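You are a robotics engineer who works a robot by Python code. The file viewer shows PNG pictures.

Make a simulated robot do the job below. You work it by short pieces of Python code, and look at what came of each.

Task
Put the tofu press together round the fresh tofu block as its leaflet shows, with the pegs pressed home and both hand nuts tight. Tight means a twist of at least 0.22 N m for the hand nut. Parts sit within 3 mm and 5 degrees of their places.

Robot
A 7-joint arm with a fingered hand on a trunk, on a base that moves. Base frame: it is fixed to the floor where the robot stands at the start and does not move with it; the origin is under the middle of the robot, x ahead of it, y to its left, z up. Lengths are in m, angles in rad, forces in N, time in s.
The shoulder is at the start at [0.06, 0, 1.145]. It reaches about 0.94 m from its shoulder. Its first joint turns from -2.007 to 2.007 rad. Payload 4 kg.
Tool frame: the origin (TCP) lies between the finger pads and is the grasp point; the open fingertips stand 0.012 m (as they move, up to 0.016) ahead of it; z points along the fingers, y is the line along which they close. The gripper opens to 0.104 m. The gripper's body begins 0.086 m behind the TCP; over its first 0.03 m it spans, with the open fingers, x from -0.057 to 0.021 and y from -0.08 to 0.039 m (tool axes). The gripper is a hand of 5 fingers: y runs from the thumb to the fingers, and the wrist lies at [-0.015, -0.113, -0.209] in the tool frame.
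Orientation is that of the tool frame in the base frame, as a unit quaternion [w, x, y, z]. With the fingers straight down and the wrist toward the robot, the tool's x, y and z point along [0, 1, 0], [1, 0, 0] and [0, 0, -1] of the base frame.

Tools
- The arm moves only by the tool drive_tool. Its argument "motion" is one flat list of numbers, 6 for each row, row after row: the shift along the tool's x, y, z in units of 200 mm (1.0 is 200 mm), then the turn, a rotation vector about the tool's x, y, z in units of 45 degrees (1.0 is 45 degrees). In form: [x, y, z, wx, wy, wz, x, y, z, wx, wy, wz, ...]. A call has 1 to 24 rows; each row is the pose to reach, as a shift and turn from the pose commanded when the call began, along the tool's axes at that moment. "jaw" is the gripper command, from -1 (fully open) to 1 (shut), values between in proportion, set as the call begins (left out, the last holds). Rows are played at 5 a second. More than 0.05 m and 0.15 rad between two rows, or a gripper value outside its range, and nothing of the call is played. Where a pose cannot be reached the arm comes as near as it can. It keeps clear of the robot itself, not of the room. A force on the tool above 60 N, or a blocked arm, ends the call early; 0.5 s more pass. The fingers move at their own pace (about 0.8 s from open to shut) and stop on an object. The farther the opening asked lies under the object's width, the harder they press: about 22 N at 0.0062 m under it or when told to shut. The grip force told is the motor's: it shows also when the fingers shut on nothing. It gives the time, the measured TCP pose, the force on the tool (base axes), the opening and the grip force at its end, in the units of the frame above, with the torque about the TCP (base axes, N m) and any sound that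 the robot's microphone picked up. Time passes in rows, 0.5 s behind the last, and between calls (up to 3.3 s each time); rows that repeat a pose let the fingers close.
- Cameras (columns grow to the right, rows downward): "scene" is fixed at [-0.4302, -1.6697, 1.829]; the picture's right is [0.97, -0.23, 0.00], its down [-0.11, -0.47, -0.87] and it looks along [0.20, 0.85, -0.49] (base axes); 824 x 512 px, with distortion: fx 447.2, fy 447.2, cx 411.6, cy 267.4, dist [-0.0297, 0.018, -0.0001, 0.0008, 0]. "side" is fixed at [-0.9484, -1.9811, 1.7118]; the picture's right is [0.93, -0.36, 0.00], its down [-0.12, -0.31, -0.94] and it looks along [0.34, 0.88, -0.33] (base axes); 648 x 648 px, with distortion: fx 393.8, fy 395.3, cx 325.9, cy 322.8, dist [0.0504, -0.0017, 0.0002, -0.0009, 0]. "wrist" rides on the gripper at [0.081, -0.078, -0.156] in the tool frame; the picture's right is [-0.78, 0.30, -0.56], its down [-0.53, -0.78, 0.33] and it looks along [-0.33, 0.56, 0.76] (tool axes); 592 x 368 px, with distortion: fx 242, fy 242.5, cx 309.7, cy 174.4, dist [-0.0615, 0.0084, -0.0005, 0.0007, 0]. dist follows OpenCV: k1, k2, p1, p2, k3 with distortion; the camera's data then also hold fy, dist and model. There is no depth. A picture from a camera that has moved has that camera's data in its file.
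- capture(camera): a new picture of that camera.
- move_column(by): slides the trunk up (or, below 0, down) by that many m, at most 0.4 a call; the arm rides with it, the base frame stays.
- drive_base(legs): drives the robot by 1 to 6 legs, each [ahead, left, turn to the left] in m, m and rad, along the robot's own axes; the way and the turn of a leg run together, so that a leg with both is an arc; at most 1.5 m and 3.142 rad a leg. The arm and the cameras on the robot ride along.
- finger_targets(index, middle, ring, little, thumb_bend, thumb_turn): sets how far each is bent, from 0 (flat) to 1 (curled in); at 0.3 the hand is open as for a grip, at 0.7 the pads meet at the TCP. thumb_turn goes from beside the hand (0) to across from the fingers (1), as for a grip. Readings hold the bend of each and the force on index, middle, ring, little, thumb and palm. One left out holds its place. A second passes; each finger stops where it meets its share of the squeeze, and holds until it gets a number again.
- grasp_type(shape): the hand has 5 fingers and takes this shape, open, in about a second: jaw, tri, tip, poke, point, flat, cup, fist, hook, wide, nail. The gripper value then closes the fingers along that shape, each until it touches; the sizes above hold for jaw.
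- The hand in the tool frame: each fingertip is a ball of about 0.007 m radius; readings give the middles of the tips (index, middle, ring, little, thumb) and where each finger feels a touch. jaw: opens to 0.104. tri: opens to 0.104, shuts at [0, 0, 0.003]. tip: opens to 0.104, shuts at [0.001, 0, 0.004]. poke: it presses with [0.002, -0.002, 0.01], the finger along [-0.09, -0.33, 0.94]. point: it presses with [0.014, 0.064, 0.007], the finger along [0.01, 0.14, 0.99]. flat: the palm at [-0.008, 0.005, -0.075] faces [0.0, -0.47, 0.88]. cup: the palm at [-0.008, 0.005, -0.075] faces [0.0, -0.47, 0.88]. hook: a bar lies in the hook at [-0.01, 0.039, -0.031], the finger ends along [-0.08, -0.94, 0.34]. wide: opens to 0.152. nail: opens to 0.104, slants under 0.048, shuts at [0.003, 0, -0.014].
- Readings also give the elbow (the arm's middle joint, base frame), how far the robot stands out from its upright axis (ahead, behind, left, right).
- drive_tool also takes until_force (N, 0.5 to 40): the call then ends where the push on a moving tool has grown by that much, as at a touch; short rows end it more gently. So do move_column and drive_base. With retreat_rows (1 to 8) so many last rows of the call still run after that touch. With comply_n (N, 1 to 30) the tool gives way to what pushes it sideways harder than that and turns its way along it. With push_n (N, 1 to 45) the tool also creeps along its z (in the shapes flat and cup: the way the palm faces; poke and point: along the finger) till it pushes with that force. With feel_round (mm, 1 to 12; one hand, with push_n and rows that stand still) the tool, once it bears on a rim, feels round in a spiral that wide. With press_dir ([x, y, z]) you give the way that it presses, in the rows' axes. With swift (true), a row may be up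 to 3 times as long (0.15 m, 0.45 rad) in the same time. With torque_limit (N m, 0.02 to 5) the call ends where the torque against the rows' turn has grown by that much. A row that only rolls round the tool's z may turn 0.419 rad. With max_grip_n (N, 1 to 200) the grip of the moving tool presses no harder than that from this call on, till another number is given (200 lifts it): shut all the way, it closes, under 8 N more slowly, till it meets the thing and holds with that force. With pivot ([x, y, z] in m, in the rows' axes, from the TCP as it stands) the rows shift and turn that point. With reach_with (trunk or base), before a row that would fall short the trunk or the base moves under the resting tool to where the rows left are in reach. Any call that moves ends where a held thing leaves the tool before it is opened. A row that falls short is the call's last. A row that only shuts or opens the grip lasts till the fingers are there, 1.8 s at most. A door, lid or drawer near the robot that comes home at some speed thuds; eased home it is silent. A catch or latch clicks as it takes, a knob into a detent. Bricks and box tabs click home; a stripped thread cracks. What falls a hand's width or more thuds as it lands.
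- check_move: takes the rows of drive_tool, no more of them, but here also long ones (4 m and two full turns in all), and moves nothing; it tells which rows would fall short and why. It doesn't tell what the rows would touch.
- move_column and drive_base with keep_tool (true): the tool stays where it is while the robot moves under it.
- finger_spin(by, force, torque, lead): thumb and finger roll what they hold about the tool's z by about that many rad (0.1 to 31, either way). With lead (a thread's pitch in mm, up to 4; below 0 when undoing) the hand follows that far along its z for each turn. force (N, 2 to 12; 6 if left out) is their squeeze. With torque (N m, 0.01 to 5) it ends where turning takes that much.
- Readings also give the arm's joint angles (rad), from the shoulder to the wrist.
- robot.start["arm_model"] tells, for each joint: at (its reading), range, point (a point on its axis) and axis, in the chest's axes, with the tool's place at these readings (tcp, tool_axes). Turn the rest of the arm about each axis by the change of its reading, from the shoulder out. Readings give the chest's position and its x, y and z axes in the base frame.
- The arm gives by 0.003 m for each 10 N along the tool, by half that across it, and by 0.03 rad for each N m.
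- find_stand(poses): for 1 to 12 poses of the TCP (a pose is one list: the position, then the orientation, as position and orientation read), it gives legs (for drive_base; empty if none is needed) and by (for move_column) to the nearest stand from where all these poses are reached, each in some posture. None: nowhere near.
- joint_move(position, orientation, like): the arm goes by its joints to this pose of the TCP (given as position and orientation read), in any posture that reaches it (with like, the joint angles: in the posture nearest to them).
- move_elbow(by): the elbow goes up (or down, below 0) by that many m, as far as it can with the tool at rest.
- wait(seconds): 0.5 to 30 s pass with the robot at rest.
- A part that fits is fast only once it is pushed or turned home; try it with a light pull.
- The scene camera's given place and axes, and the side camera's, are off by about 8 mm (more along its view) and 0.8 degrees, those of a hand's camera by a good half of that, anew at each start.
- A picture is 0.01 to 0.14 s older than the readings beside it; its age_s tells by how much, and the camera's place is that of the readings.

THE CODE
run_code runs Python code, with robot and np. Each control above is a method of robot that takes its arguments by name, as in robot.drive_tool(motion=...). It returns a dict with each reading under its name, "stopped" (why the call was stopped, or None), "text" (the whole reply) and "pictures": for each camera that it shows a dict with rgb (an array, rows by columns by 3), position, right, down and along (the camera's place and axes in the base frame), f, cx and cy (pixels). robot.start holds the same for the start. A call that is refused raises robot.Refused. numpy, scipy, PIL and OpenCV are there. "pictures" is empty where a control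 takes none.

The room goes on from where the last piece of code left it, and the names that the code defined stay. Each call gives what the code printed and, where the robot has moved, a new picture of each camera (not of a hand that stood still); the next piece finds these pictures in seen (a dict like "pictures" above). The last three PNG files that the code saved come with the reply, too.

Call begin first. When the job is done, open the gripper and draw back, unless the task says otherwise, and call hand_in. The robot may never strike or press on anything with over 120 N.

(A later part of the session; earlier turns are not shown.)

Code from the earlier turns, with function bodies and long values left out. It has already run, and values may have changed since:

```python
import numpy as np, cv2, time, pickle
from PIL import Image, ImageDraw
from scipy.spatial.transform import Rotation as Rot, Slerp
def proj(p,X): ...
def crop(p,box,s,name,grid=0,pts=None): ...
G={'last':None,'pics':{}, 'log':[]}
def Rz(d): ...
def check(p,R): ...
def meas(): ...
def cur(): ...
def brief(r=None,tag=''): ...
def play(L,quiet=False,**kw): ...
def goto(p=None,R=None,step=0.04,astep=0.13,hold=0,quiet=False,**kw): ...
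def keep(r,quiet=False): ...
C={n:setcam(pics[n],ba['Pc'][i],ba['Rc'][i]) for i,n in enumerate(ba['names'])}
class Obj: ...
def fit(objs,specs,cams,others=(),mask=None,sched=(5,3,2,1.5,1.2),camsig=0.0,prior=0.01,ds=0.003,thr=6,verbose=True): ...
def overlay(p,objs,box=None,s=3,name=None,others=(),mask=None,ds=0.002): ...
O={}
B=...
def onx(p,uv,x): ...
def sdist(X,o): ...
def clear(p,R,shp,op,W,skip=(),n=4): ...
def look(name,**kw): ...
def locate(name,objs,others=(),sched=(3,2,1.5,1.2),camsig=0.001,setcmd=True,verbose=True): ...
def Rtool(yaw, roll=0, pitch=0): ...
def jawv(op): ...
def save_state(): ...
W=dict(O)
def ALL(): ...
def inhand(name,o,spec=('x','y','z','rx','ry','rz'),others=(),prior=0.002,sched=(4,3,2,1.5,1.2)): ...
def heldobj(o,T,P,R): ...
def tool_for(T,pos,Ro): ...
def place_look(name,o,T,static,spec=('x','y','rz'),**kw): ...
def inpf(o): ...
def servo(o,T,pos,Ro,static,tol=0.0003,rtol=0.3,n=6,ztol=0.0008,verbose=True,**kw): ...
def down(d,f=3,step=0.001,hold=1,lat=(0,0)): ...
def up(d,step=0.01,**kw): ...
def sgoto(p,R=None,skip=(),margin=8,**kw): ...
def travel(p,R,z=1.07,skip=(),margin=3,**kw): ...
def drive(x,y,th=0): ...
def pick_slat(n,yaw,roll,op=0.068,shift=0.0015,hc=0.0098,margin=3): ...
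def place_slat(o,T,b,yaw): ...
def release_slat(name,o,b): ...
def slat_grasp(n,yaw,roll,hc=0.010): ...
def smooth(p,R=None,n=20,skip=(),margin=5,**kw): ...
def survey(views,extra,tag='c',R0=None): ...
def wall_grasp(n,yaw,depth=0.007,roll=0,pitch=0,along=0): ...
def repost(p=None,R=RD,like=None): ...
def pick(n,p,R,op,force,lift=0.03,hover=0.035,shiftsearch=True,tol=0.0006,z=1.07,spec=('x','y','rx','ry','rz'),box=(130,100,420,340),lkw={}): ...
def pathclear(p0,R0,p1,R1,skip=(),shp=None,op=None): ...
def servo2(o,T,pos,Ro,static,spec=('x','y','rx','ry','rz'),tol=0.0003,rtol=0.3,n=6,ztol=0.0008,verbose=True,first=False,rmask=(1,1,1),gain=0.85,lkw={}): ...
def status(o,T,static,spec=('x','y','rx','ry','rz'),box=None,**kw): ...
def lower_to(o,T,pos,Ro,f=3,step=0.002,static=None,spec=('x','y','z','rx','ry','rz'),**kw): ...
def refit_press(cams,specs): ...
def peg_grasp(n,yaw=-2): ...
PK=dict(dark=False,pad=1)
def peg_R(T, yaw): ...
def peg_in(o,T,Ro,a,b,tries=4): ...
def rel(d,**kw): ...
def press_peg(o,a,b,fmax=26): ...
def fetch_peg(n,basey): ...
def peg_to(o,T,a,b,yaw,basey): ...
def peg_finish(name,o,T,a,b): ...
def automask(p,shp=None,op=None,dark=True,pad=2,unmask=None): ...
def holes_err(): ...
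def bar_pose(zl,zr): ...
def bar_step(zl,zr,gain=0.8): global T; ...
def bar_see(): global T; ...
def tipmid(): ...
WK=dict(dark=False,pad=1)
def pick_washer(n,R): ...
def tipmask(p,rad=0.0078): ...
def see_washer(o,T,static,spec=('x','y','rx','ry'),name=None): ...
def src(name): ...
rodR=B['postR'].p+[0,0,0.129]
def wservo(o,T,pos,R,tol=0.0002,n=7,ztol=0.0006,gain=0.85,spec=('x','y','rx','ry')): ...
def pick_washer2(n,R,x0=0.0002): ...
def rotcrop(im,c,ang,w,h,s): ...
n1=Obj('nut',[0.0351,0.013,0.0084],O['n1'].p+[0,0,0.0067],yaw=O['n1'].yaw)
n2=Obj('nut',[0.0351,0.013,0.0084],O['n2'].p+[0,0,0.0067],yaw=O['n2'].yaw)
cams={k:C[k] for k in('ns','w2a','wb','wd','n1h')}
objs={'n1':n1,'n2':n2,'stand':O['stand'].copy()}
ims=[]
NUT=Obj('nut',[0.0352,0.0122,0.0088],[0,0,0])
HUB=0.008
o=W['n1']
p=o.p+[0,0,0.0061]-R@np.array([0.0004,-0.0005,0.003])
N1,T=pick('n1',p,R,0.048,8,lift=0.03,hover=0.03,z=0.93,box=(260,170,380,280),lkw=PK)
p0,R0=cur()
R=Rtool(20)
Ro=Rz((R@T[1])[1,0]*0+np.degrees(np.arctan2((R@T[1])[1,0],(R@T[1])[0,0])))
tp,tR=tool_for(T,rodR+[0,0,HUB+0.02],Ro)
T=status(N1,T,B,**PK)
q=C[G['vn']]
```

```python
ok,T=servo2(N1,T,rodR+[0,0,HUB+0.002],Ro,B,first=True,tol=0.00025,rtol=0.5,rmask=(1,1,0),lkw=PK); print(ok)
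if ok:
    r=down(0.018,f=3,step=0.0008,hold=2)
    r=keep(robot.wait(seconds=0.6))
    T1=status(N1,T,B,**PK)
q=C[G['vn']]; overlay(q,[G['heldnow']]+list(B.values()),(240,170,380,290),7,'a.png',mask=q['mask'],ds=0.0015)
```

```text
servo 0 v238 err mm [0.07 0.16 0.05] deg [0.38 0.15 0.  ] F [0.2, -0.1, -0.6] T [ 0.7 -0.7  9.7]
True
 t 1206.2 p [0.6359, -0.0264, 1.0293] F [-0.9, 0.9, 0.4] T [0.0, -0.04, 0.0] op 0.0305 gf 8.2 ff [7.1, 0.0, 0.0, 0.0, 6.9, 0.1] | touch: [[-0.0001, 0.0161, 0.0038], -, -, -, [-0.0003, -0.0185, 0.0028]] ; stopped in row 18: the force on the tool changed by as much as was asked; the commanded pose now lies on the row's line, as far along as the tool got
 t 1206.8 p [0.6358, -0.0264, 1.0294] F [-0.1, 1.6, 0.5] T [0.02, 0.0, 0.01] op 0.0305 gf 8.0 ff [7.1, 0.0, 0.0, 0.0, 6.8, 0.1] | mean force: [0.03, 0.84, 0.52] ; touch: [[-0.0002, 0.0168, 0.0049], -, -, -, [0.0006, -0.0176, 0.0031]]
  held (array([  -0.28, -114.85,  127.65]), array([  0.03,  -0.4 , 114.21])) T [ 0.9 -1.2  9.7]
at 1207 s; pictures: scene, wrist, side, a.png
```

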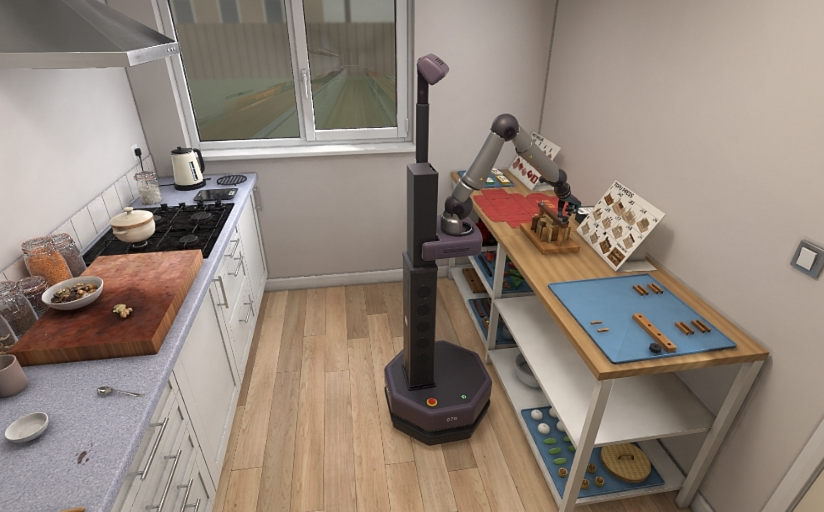

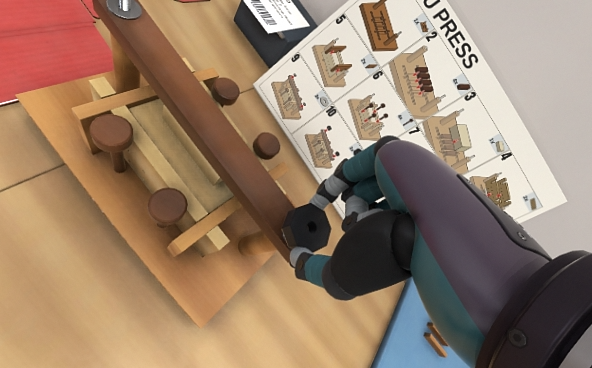

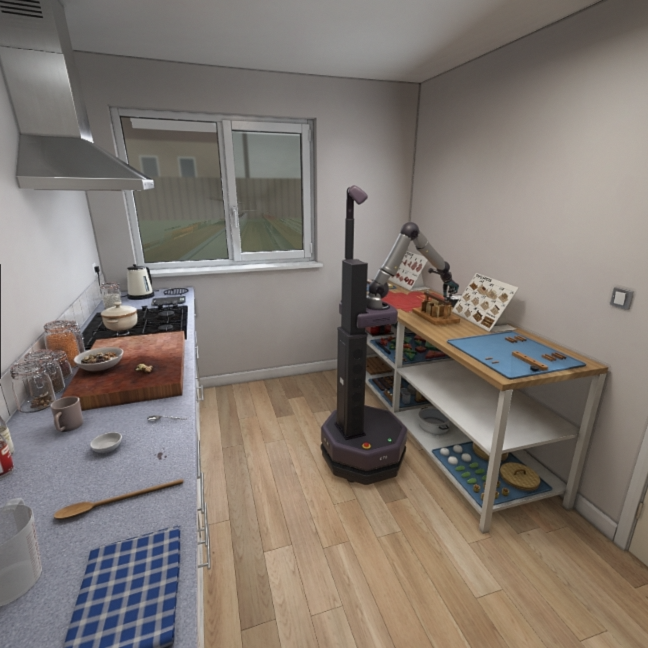

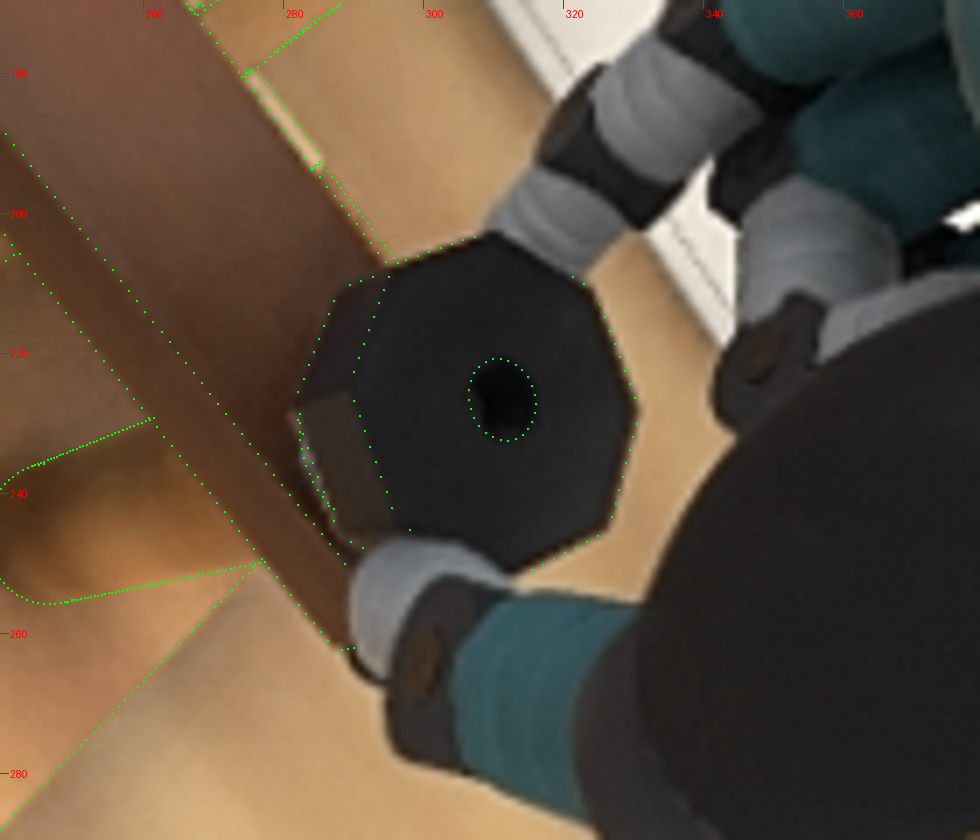

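```python
def turn(deg,ax,dz=0,astep=5,hold=2,quiet=False,**kw):
    p0,R0=cur(); n=int(np.ceil(abs(deg)/astep)); a=np.array([ax[0],ax[1],0.]); L=[]
    for k in range(1,n+1):
        Q=Rz(-deg*k/n); L.append((a+Q@(p0-a)+[0,0,-dz*k/n],Q@R0))
    L+=[L[-1]]*hold
    return play(L,quiet=quiet,**kw)
def tyaw(R=None):
    R=meas()[1] if R is None else R
    return np.degrees(np.arctan2(R[1,1],R[0,1]))
T=T1
r=turn(80,rodR,astep=4,push_n=2,torque_limit=0.15)
print(tyaw())
T1=status(N1,T,B,**PK)
q=C[G['vn']]; overlay(q,[G['heldnow']]+list(B.values()),(240,170,380,290),7,'a.png',mask=q['mask'],ds=0.0015)
```

```text
t 1211.5 p [0.6358, -0.0274, 1.0288] F [-2.9, 0.5, 2.2] T [-0.01, 0.02, 0.03] op 0.0301 gf 7.7 ff [6.7, 0.0, 0.0, 0.0, 7.7, 0.1] | mean force: [-1.69, -0.28, 1.97] ; touch: [[0.0, 0.0173, 0.0042], -, -, -, [-0.0007, -0.0187, 0.0032]]
-59.872921709883194
  held (array([   0.29, -114.68,  126.9 ]), array([-0.11, -0.33, 34.3 ])) T [ 0.2 -1.3  9.7]
at 1211 s; pictures: scene, wrist, side, a.png
```

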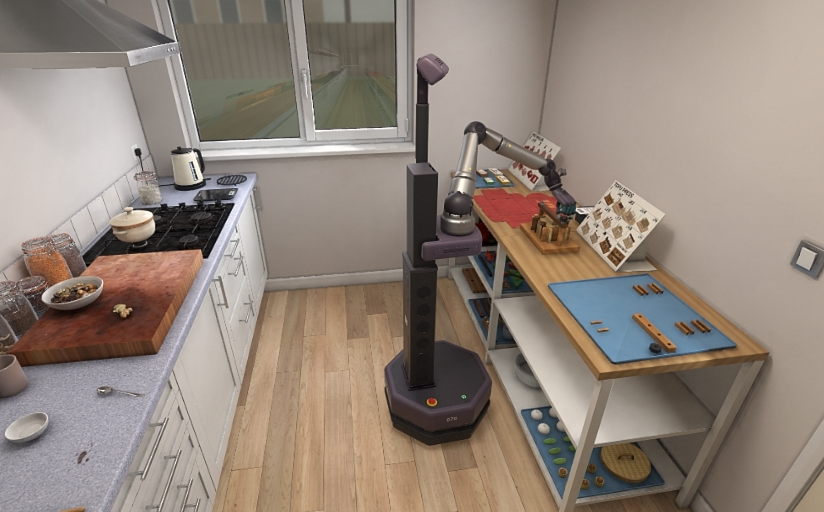

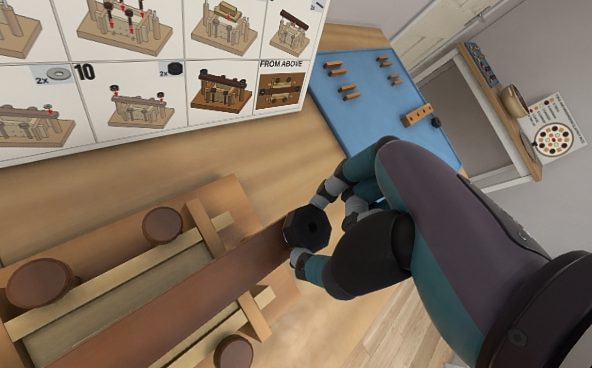

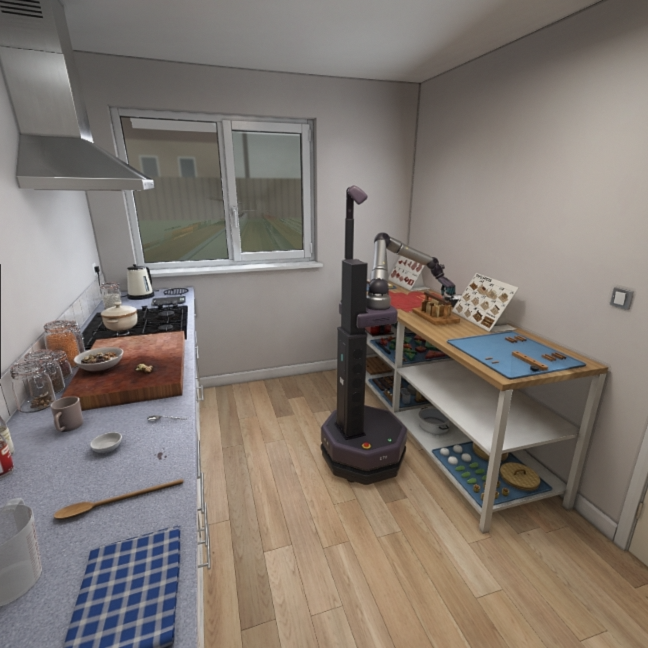

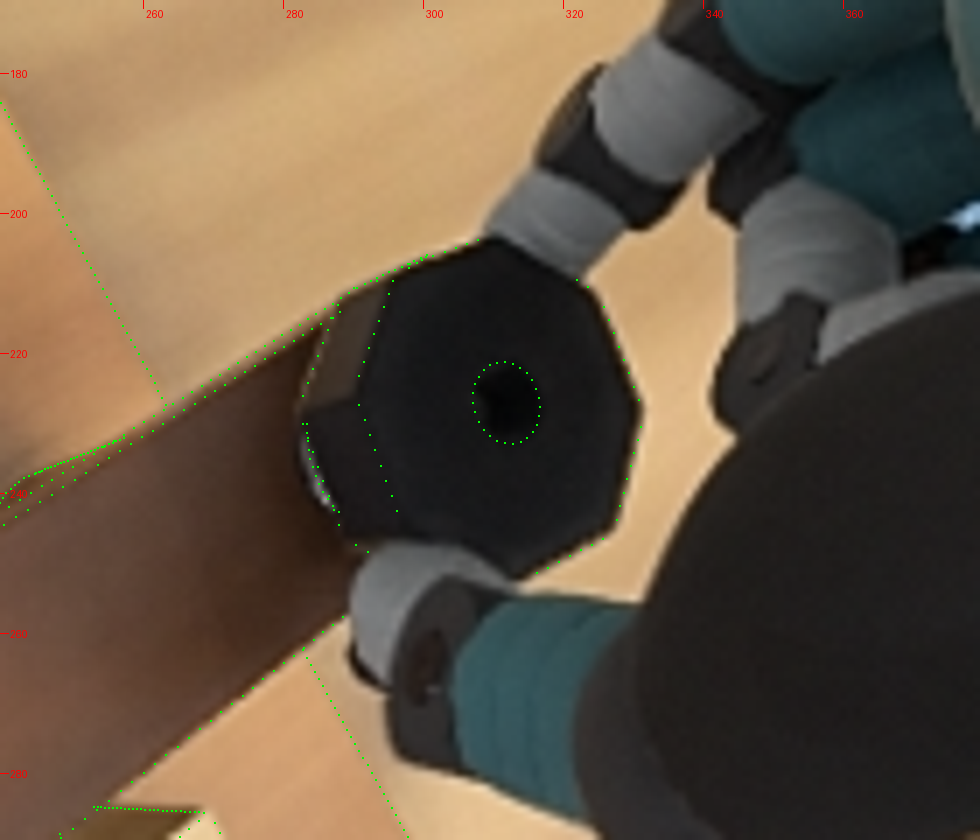

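```python
def nut_state(nut,spec=('z','rz'),show=None,verbose=True):
    G['k']+=1; nm='v%d'%G['k']; G['vn']=nm; p=look(nm,**PK)
    st={k:v for k,v in B.items() if v is not nut}
    p=locate(nm,st,others=[nut],verbose=False)
    f=fit({'n':nut},{'n':list(spec)},{nm:p},others=list(st.values()),sched=(3,2,1.5,1.2),prior=0.003,ds=0.0012,verbose=False,thr=4)
    if verbose: print('  nut',inpf(nut),'yaw %.1f'%nut.yaw,'med %.2f'%np.median(np.abs(f['e'])),len(f['e']),'in tool',np.round(p['R'].T@(nut.p-p['P'])*1000,1))
    if show: overlay(p,[nut]+list(st.values()),(240,170,380,290),7,show,mask=p['mask'],ds=0.0015)
    return p
nR=Obj('nut',NUT.d,[rodR[0],rodR[1],G['heldnow'].p[2]],yaw=G['heldnow'].yaw)
p0,R0=cur(); r=play([(p0,R0)]*4,jaw=jawv(0.048)); G['held']=None
nut_state(nR)
r=turn(-90,rodR,astep=7)
nut_state(nR,show='a.png'); nut_state(nR.copy(),spec=('x','y','rx','ry','rz')); print(tyaw())
```

```text
t 1213.1 p [0.6353, -0.0271, 1.0284] F [0.5, -0.2, -0.3] T [0.04, 0.02, -0.01] op 0.048 gf 0.0 ff [0.0, 0.0, 0.1, 0.0, 0.0, 0.1] | mean force: [-0.56, -0.01, 0.46]
  nut (array([   0.05, -114.84,  126.54]), array([ 0.  ,  0.  , 34.71])) yaw 31.1 med 0.29 148 in tool [-0.6 -1.7  9.4]
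 t 1216.5 p [0.634, -0.0262, 1.0287] F [0.3, -0.8, -1.3] T [0.0, -0.03, 0.0] op 0.048 gf 0.1 ff [0.1, 0.0, 0.0, 0.0, 0.0, 0.0] | mean force: [0.07, 0.34, 0.1]
  nut (array([   0.05, -114.84,  126.85]), array([ 0.  ,  0.  , 35.04])) yaw 31.4 med 0.26 153 in tool [-0.6 -0.1  9.9]
  nut (array([   0.  , -114.98,  126.85]), array([-0.14, -0.26, 35.24])) yaw 31.6 med 0.14 152 in tool [-0.7 -0.2  9.9]
30.252699520946326
at 1217 s; pictures: scene, wrist, side, a.png
```

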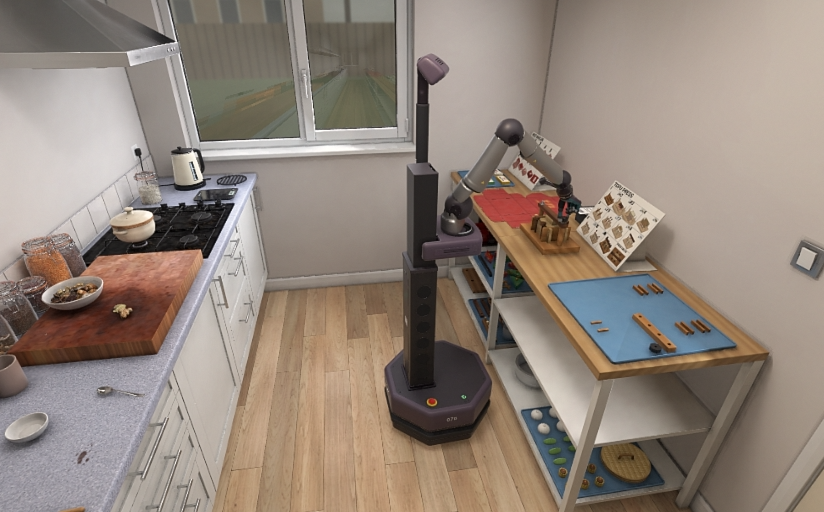

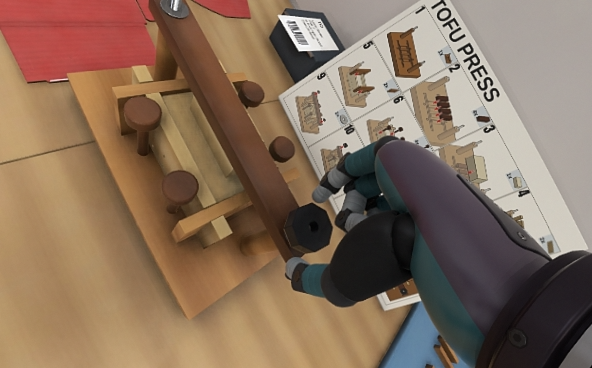

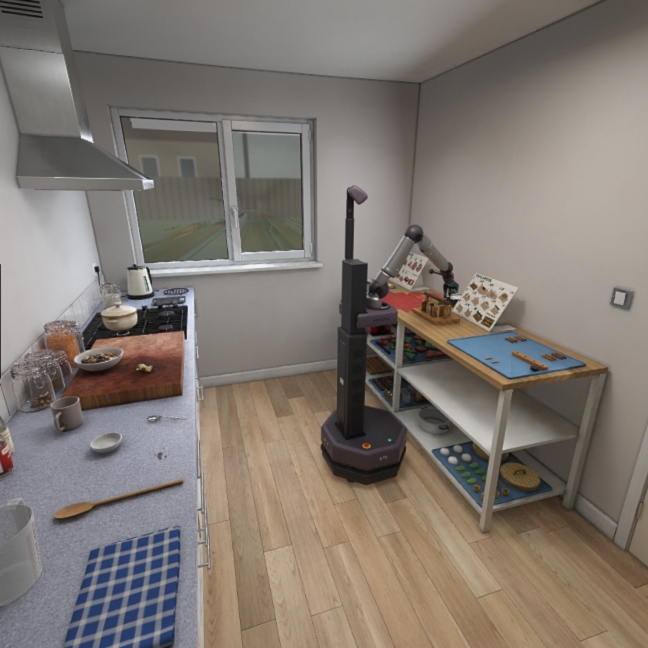

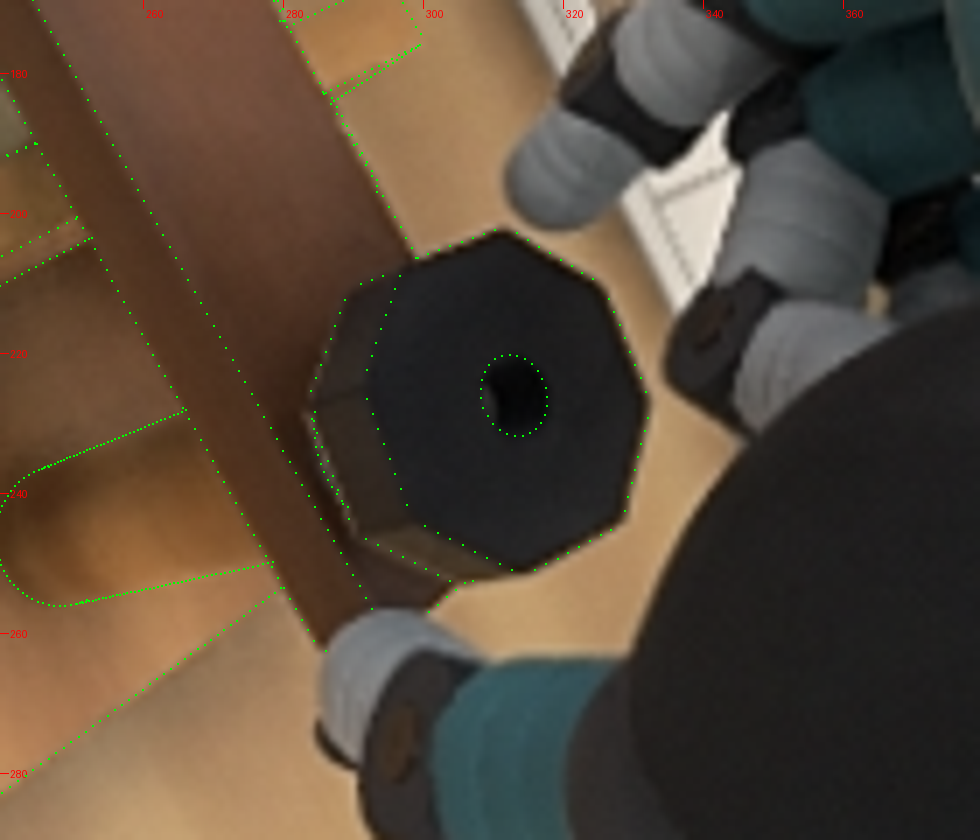

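```python
NOFF=np.array([0.0,-0.0003,0.0095])
def align(nut,ty,tol=0.0008,n=3,off=None):
    # put the open hand round the nut, tool yaw near ty and square to the flats
    off=NOFF if off is None else off
    for i in range(n+1):
        y=nut.yaw+45*round((ty-nut.yaw)/45); R=Rtool(y); p=nut.p-R@off; p0,R0=cur()
        e=p-p0; er=np.degrees(np.linalg.norm(Rot.from_matrix(R@R0.T).as_rotvec()))
        if (np.abs(e).max()<tol and er<1.5) or i==n: return y
        r=goto(p,R,step=0.004,astep=0.1,hold=2,quiet=True); assert not r['stopped']
        nut_state(nut,verbose=False)
def stroke(nut,ax,ty=30,deg=90,grip=8,tl=0.12,push=1.5,astep=6,show=None):
    y0=align(nut,ty)
    p0,R0=cur(); r=play([(p0,R0)]*4,jaw=1,max_grip_n=grip,quiet=True); F0=r['mean force']
    r=turn(deg,ax,astep=astep,quiet=True,torque_limit=tl,**({'push_n':push} if push else {}))
    y1=tyaw(); st=r['stopped']
    print('stroke %.0f->%.0f F0'%(y0,y1),F0,'F',r.get('mean force'),'Tq',r['ft_torque'],'ff',r['finger forces'],st,[l for l in r['text'].split('\n') if 'sound' in l or 'hear' in l])
    if st: return r,y0-y1
    p0,R0=cur(); r2=play([(p0,R0)]*2,jaw=jawv(0.048),quiet=True)
    nut.R=Rz(y1-y0)@nut.R
    nut_state(nut,verbose=False)
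    r2=turn(-(y0-y1),ax,astep=8,quiet=True,hold=2)
    nut_state(nut,show=show)
    return r,y0-y1
for i in range(4):
    r,d=stroke(nR,rodR,show='a.png')
    if r['stopped']: break
```

```text
stroke 31->-60 F0 [0.43, -0.03, 0.01] F [-0.11, -1.65, 2.27] Tq [-0.03, 0.01, 0.04] ff [8.8, 0.0, 0.1, 0.0, 6.9, 0.0] None []
  nut (array([   0.05, -114.84,  126.4 ]), array([  0.  ,   0.  , -55.49])) yaw -59.1 med 0.20 142 in tool [-1.6  0.4  8. ]
stroke 31->-59 F0 [0.46, -0.02, 0.04] F [-0.18, -0.49, 2.3] Tq [-0.01, 0.01, 0.03] ff [8.6, 0.0, 0.0, 0.1, 7.8, 0.0] None []
  nut (array([   0.05, -114.84,  126.23]), array([   0. ,    0. , -144.3])) yaw -147.9 med 0.17 154 in tool [-0.9 -0.   8.9]
stroke 32->-59 F0 [0.78, 0.32, -0.04] F [-0.69, -2.54, 2.05] Tq [-0.04, 0.01, 0.02] ff [9.9, 0.0, 0.0, 0.1, 7.8, 0.0] None []
  nut (array([   0.05, -114.84,  125.86]), array([  0.  ,   0.  , 126.28])) yaw 122.7 med 0.23 155 in tool [-1.2  0.6  7.8]
stroke 33->-57 F0 [0.64, 0.3, -0.05] F [0.33, -1.9, 1.85] Tq [-0.05, -0.01, 0.01] ff [8.7, 0.0, 0.0, 0.1, 7.1, 0.0] None []
  nut (array([   0.05, -114.84,  125.55]), array([ 0.  ,  0.  , 37.98])) yaw 34.4 med 0.18 165 in tool [-0.1  1.1  8.5]
at 1260 s; pictures: scene, wrist, side, a.png
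```

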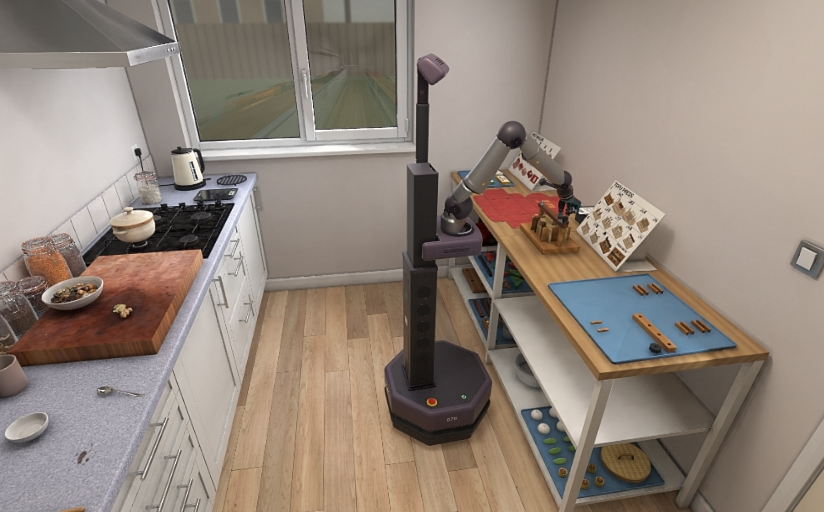

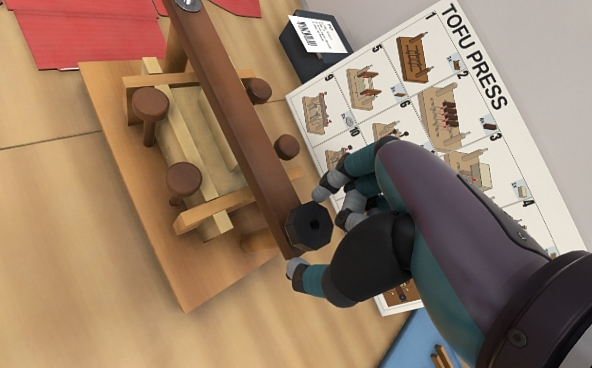

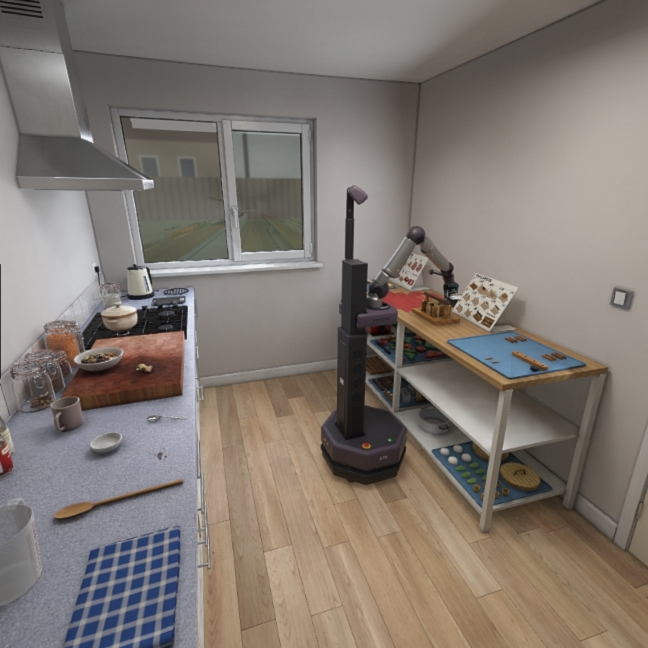

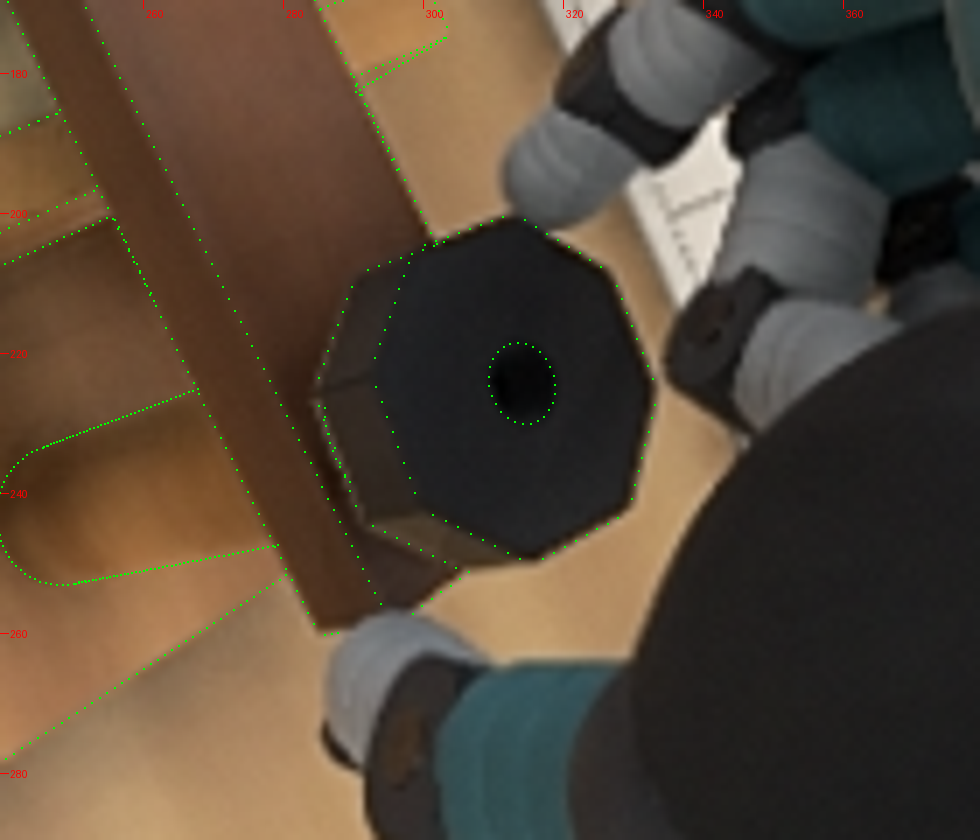

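```python
for i in range(11):
    r,d=stroke(nR,rodR,show='a.png')
    if r['stopped']: print(r['text']); break
```

```text
stroke 35->-55 F0 [0.07, 0.21, 0.11] F [-0.68, -1.44, 2.19] Tq [0.02, -0.05, 0.05] ff [8.3, 0.1, 0.0, 0.0, 7.9, 0.1] None []
  nut (array([   0.05, -114.84,  125.12]), array([  0.  ,   0.  , -51.04])) yaw -54.7 med 0.15 152 in tool [-1.3 -0.1  6.9]
stroke 36->-55 F0 [0.63, 0.09, -0.04] F [-1.3, -2.51, 1.34] Tq [-0.03, 0.0, 0.02] ff [8.9, 0.0, 0.0, 0.1, 7.6, 0.0] None []
  nut (array([   0.05, -114.84,  124.81]), array([   0.  ,    0.  , -140.82])) yaw -144.4 med 0.20 155 in tool [-1.6  0.7  8.4]
stroke 36->-54 F0 [0.8, 0.43, -0.03] F [-0.18, -2.26, 2.65] Tq [-0.02, 0.0, 0.04] ff [9.1, 0.1, 0.0, 0.1, 7.1, 0.0] None []
  nut (array([   0.05, -114.84,  124.61]), array([  0.  ,   0.  , 131.07])) yaw 127.5 med 0.21 165 in tool [-1.  -0.3  9.1]
stroke 38->-52 F0 [0.96, 0.75, -0.01] F [-0.52, -2.6, 2.27] Tq [-0.07, -0.03, 0.06] ff [9.1, 0.1, 0.0, 0.0, 6.9, 0.0] None []
  nut (array([   0.05, -114.84,  124.14]), array([ 0.  ,  0.  , 42.68])) yaw 39.1 med 0.27 160 in tool [-1.4  0.6  7.6]
stroke 39->-51 F0 [0.39, 0.01, 0.06] F [-0.16, -0.44, 2.75] Tq [-0.03, -0.02, 0.02] ff [7.8, 0.1, 0.1, 0.1, 7.0, 0.0] None []
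  nut (array([   0.05, -114.84,  123.84]), array([  0. ,   0. , -45.7])) yaw -49.3 med 0.24 145 in tool [-0.6  1.7  8.1]
stroke 42->-49 F0 [1.33, 0.48, 0.09] F [-0.38, -1.67, 2.46] Tq [-0.01, 0.0, 0.02] ff [8.2, 0.0, 0.0, 0.0, 6.8, 0.1] None []
  nut (array([   0.05, -114.84,  123.67]), array([   0.  ,    0.  , -134.55])) yaw -138.2 med 0.19 150 in tool [ 0.3 -0.2  7.7]
stroke 42->-48 F0 [1.4, 0.4, -0.01] F [-0.54, -2.35, 2.12] Tq [-0.01, -0.01, 0.02] ff [8.5, 0.1, 0.1, 0.0, 6.8, 0.0] None []
  nut (array([   0.05, -114.84,  123.22]), array([  0.  ,   0.  , 136.47])) yaw 132.9 med 0.27 158 in tool [-1.1  0.   7.9]
stroke 43->-47 F0 [0.94, 0.45, -0.07] F [-0.67, -2.71, 2.11] Tq [-0.03, -0.02, 0.07] ff [8.4, 0.0, 0.0, 0.0, 7.0, 0.0] None []
  nut (array([   0.05, -114.84,  122.96]), array([ 0.  ,  0.  , 46.94])) yaw 43.3 med 0.20 163 in tool [-1.1 -1.4  8.2]
stroke 43->-46 F0 [0.78, 0.78, 0.08] F [0.5, -0.74, 2.54] Tq [-0.03, -0.01, 0.03] ff [8.8, 0.1, 0.1, 0.0, 7.7, 0.0] None []
  nut (array([   0.05, -114.84,  122.61]), array([  0. ,   0. , -41.8])) yaw -45.4 med 0.25 160 in tool [-1.4 -0.3  8.3]
stroke 45->-45 F0 [0.81, 0.56, 0.22] F [-0.44, -1.49, 2.07] Tq [-0.02, -0.04, 0.07] ff [8.8, 0.0, 0.0, 0.0, 8.2, 0.0] None []
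  nut (array([   0.05, -114.84,  122.4 ]), array([   0.  ,    0.  , -130.35])) yaw -134.0 med 0.24 157 in tool [-0.9 -0.   7.3]
stroke 46->-44 F0 [0.51, 0.59, 0.02] F [0.49, -0.43, 2.62] Tq [0.06, 0.01, 0.09] ff [8.8, 0.0, 0.0, 0.1, 7.6, 0.0] None []
  nut (array([   0.05, -114.84,  122.  ]), array([  0.  ,   0.  , 141.34])) yaw 137.7 med 0.37 152 in tool [-1.1  0.8  7.8]
at 1396 s; pictures: scene, wrist, side, a.png
```

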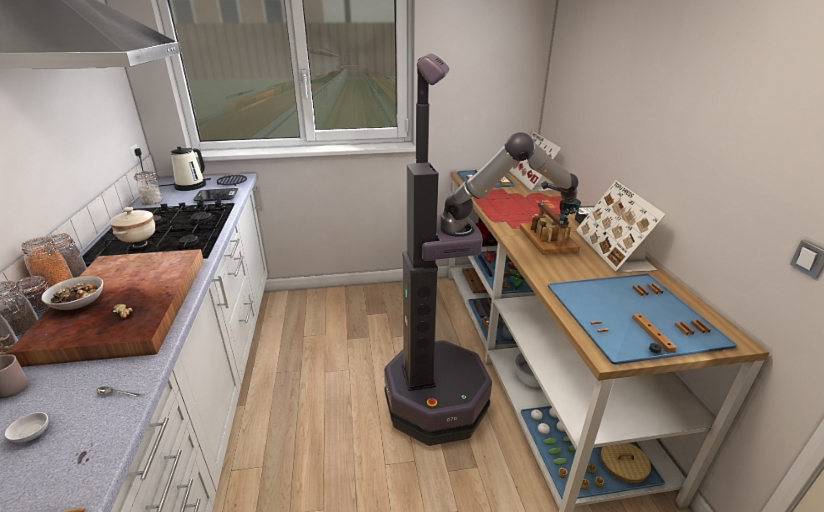

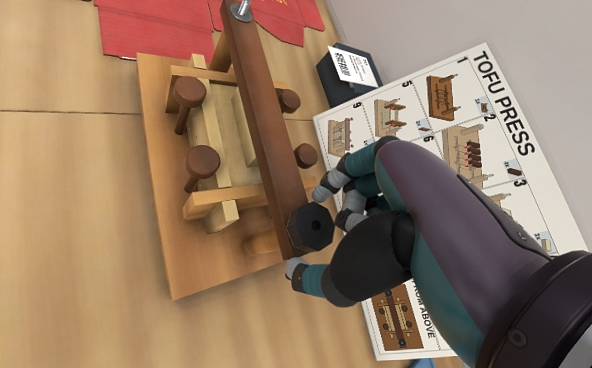

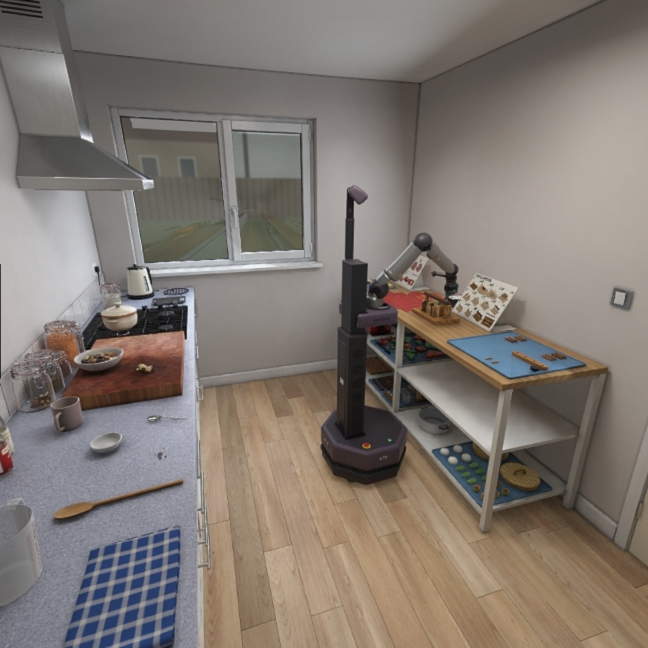

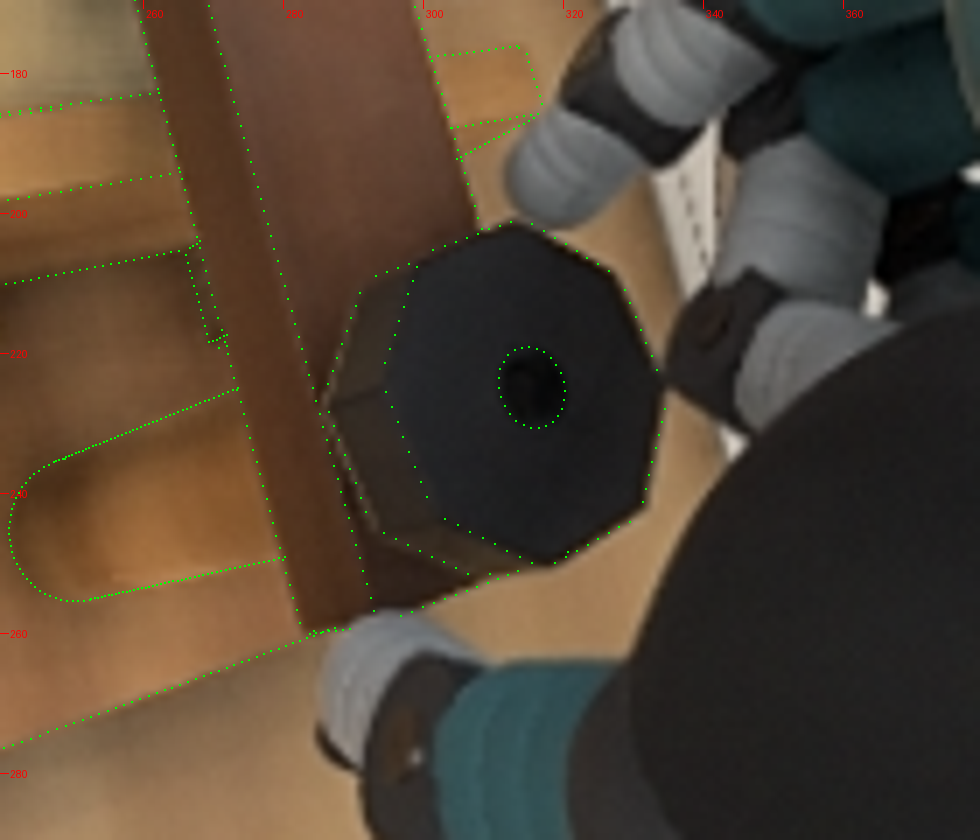

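```python
def torq(ax,n=5):
    # mean torque about the rod's axis
    Ts=[];Fs=[]
    for i in range(n):
        r=keep(robot.wait(seconds=0.5),quiet=True); Ts.append(r['ft_torque']); Fs.append(r['ft_force'])
    Tq=np.mean(Ts,0); F=np.mean(Fs,0); d=np.array(r['position'])-ax
    return Tq[2]+d[0]*F[1]-d[1]*F[0],F,np.array(Ts)[:,2]
y0=align(nR,10); print(y0)
t0,F,_=torq(rodR,6); print('free',round(t0,3),F)
p0,R0=cur(); r=play([(p0,R0)]*5,jaw=1,max_grip_n=12)
t,F,s=torq(rodR,4); print('gripped',round(t,3),F)
for i in range(6):
    r=turn(10,rodR,dz=0.00003,astep=2.5,hold=1,quiet=True,torque_limit=0.15)
    t,F,s=torq(rodR,4); print('yaw %.1f'%tyaw(),'Tz %.3f'%t,np.round(F,1),s,r['finger forces'],r['stopped'])
    if t-t0>0.14 or r['stopped']: break
print(G['last']['text'])
nR.R=Rz(tyaw()-y0)@nR.R
nut_state(nR,show='a.png')
```

```text
4.084971615753375
free 0.007 [0.1    0.2    0.0167]
 t 1403.9 p [0.6359, -0.025, 1.0224] F [1.7, 0.4, 0.2] T [-0.02, -0.02, 0.01] op 0.0291 gf 12.1 ff [12.0, 0.0, 0.0, 0.1, 10.3, 0.0] | mean force: [0.77, 0.1, -0.19] ; touch: [[-0.0001, 0.0175, 0.0036], -, -, -, [0.001, -0.0179, 0.0029]]
gripped 0.032 [ 1.85   0.6   -0.075]
yaw -6.0 Tz 0.106 [ 2.4  0.9 -0.1] [0.12 0.11 0.09 0.1 ] [12.6, 0.1, 0.1, 0.0, 10.5, 0.0] None
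yaw -15.9 Tz 0.125 [ 1.7 -0.8 -0. ] [0.09 0.15 0.1  0.17] [12.8, 0.0, 0.0, 0.0, 10.8, 0.0] None
yaw -26.0 Tz 0.173 [ 1.3 -1.4 -0.5] [0.19 0.15 0.2  0.16] [12.5, 0.1, 0.1, 0.0, 11.3, 0.0] None
t: 1416.3
position: [0.6348, -0.0259, 1.0229]
orientation: [-0.001, 0.848, 0.53, -0.001]
ft_force: [1.5, -2.4, -1.0]
mean force: [0.99, -0.74, 0.35]
ft_torque: [-0.01, -0.03, 0.16]
opening: 0.0295
gripper_force: 12.1
shape: tip
bend: [0.58, 1.0, 1.0, 1.0, 0.58, 1.0]
finger forces: [12.6, 0.0, 0.1, 0.0, 11.1, 0.0]
fingertips: [[-0.0001, 0.021, 0.0045], [-0.0088, -0.0014, -0.0589], [-0.025, -0.0057, -0.066], [-0.0375, -0.0057, -0.0708], [-0.0012, -0.0235, 0.0024]]
touch: [[-0.0004, 0.0168, 0.0038], -, -, -, [0.0001, -0.017, 0.0019]]
joint angles: [-0.742, 0.529, -0.71, 1.855, -0.105, 0.335, 0.738]
elbow: [0.2528, 0.0571, 1.4469]
trunk travel left (down, up): [-0.724, 0.266]
robot x, y, heading: [0.0643, -0.0637, 0.001]
stands out: [0.62, 0.276, 0.276, 0.276]
chest position: [0.0633, -0.0626, 1.1445]
chest axes: [[1.0, -0.0011, -0.0016], [0.0011, 1.0, -0.001], [0.0016, 0.001, 1.0]]
  nut (array([   0.05, -114.84,  122.51]), array([  0.  ,   0.  , 113.23])) yaw 109.6 med 0.27 126 in tool [-1.  -0.9  8.7]
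at 1416 s; pictures: scene, wrist, side, a.png
```

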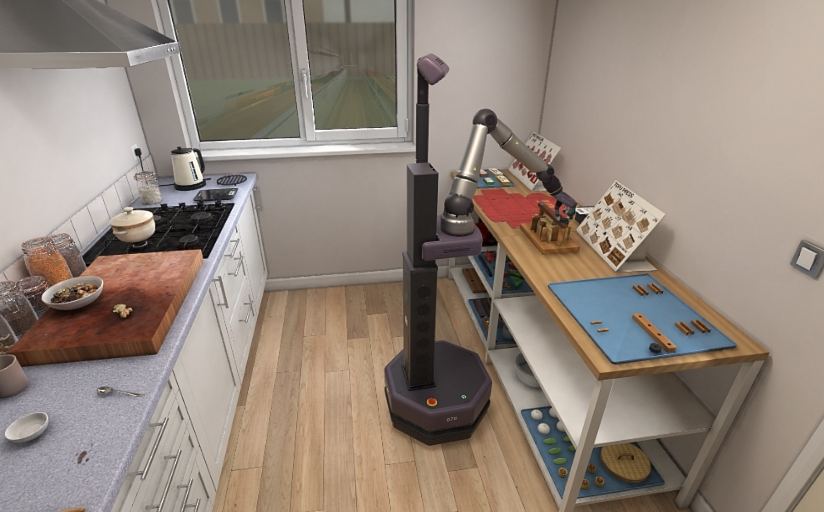

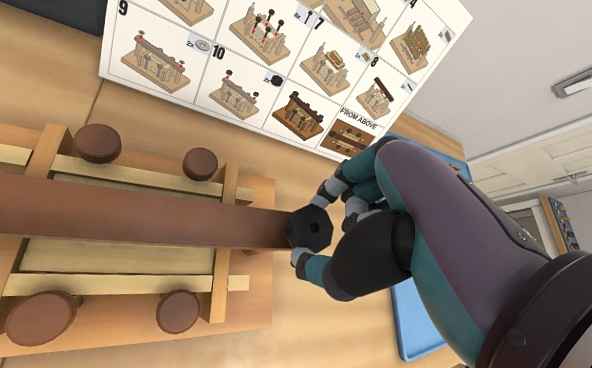

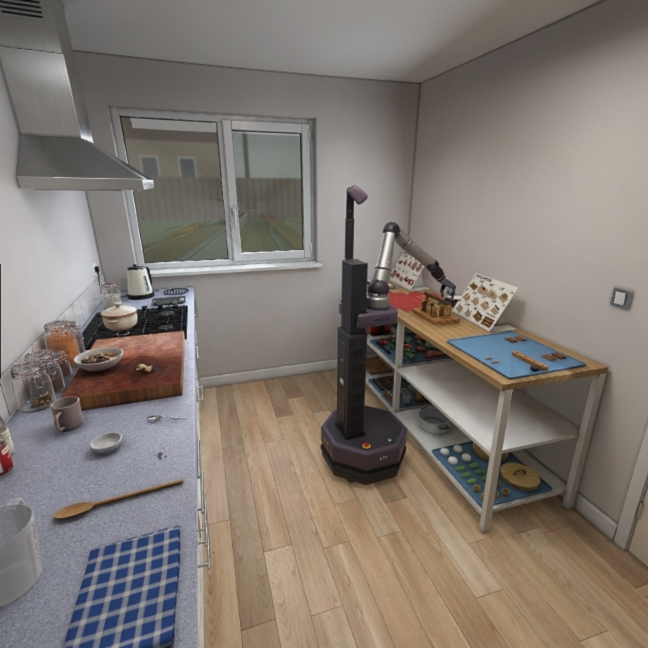

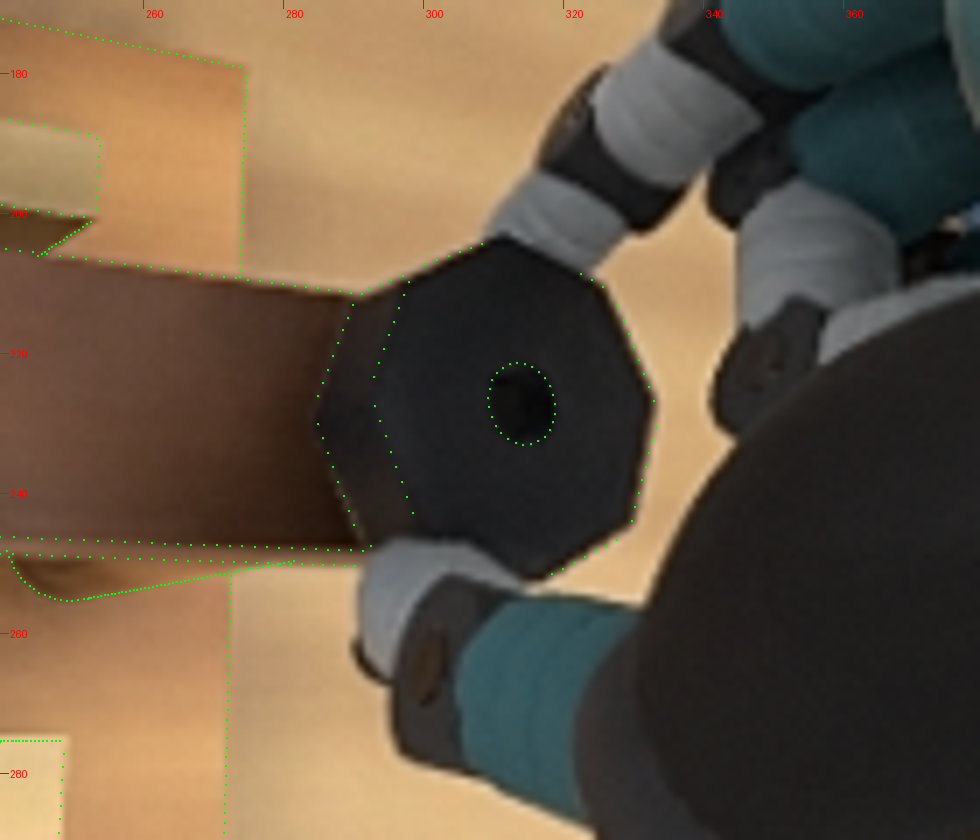

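```python
y0=tyaw()
p0,R0=cur(); r=play([(p0,R0)]*4,jaw=1,max_grip_n=18)
for i in range(7):
    r=turn(8,rodR,dz=0.00002,astep=2,hold=1,quiet=True,torque_limit=0.15)
    ex=[l for l in r['text'].split('\n') if 'sound' in l or 'hear' in l]
    t,F,s=torq(rodR,5); print('yaw %.1f'%tyaw(),'Tz %.3f'%t,np.round(F,1),s,r['finger forces'],r['stopped'],ex)
    if t>0.305 or r['stopped'] or ex: break
nR.R=Rz(tyaw()-y0)@nR.R
p=nut_state(nR,show='a.png'); print('vs reading',(p['P']-meas()[0])*1000, 'nut rel tool yaw',(nR.yaw-tyaw(p['R'])+22.5)%45-22.5)
```

```text
t 1417.2 p [0.6345, -0.026, 1.023] F [1.3, -1.1, 0.2] T [-0.04, -0.04, 0.14] op 0.0281 gf 17.9 ff [17.3, 0.1, 0.1, 0.0, 16.8, 0.0] | mean force: [0.6, -1.31, -0.16] ; touch: [[0.0007, 0.0172, 0.0042], -, -, -, [-0.0003, -0.0177, 0.0025]]
yaw -33.8 Tz 0.184 [ 1.3  2.8 -0.1] [0.15 0.21 0.2  0.19 0.17] [17.4, 0.0, 0.0, 0.1, 17.4, 0.0] None []
yaw -41.8 Tz 0.196 [ 1.3  2.3 -0.2] [0.19 0.2  0.17 0.23 0.19] [17.6, 0.0, 0.0, 0.1, 17.7, 0.1] None []
yaw -49.5 Tz 0.230 [ 3.1  4.4 -0.2] [0.2  0.23 0.24 0.22 0.25] [18.1, 0.0, 0.0, 0.1, 18.7, 0.1] None []
yaw -57.7 Tz 0.260 [ 2.5  4.  -0.1] [0.28 0.23 0.26 0.28 0.21] [17.8, 0.0, 0.0, 0.0, 18.9, 0.0] None []
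yaw -65.9 Tz 0.287 [1.2 1.9 0.1] [0.28 0.23 0.28 0.32 0.31] [18.1, 0.0, 0.1, 0.0, 19.1, 0.0] None []
yaw -73.6 Tz 0.348 [ 1.3  2.8 -0. ] [0.32 0.32 0.37 0.37 0.34] [17.7, 0.0, 0.1, 0.0, 19.6, 0.0] None []
  nut (array([   0.05, -114.84,  122.38]), array([ 0.  ,  0.  , 65.89])) yaw 62.3 med 0.40 112 in tool [ 0.  -1.8  9.4]
vs reading [-0.4942 -0.7103  0.2139] nut rel tool yaw 0.839052831268873
at 1441 s; pictures: scene, wrist, side, a.png
```

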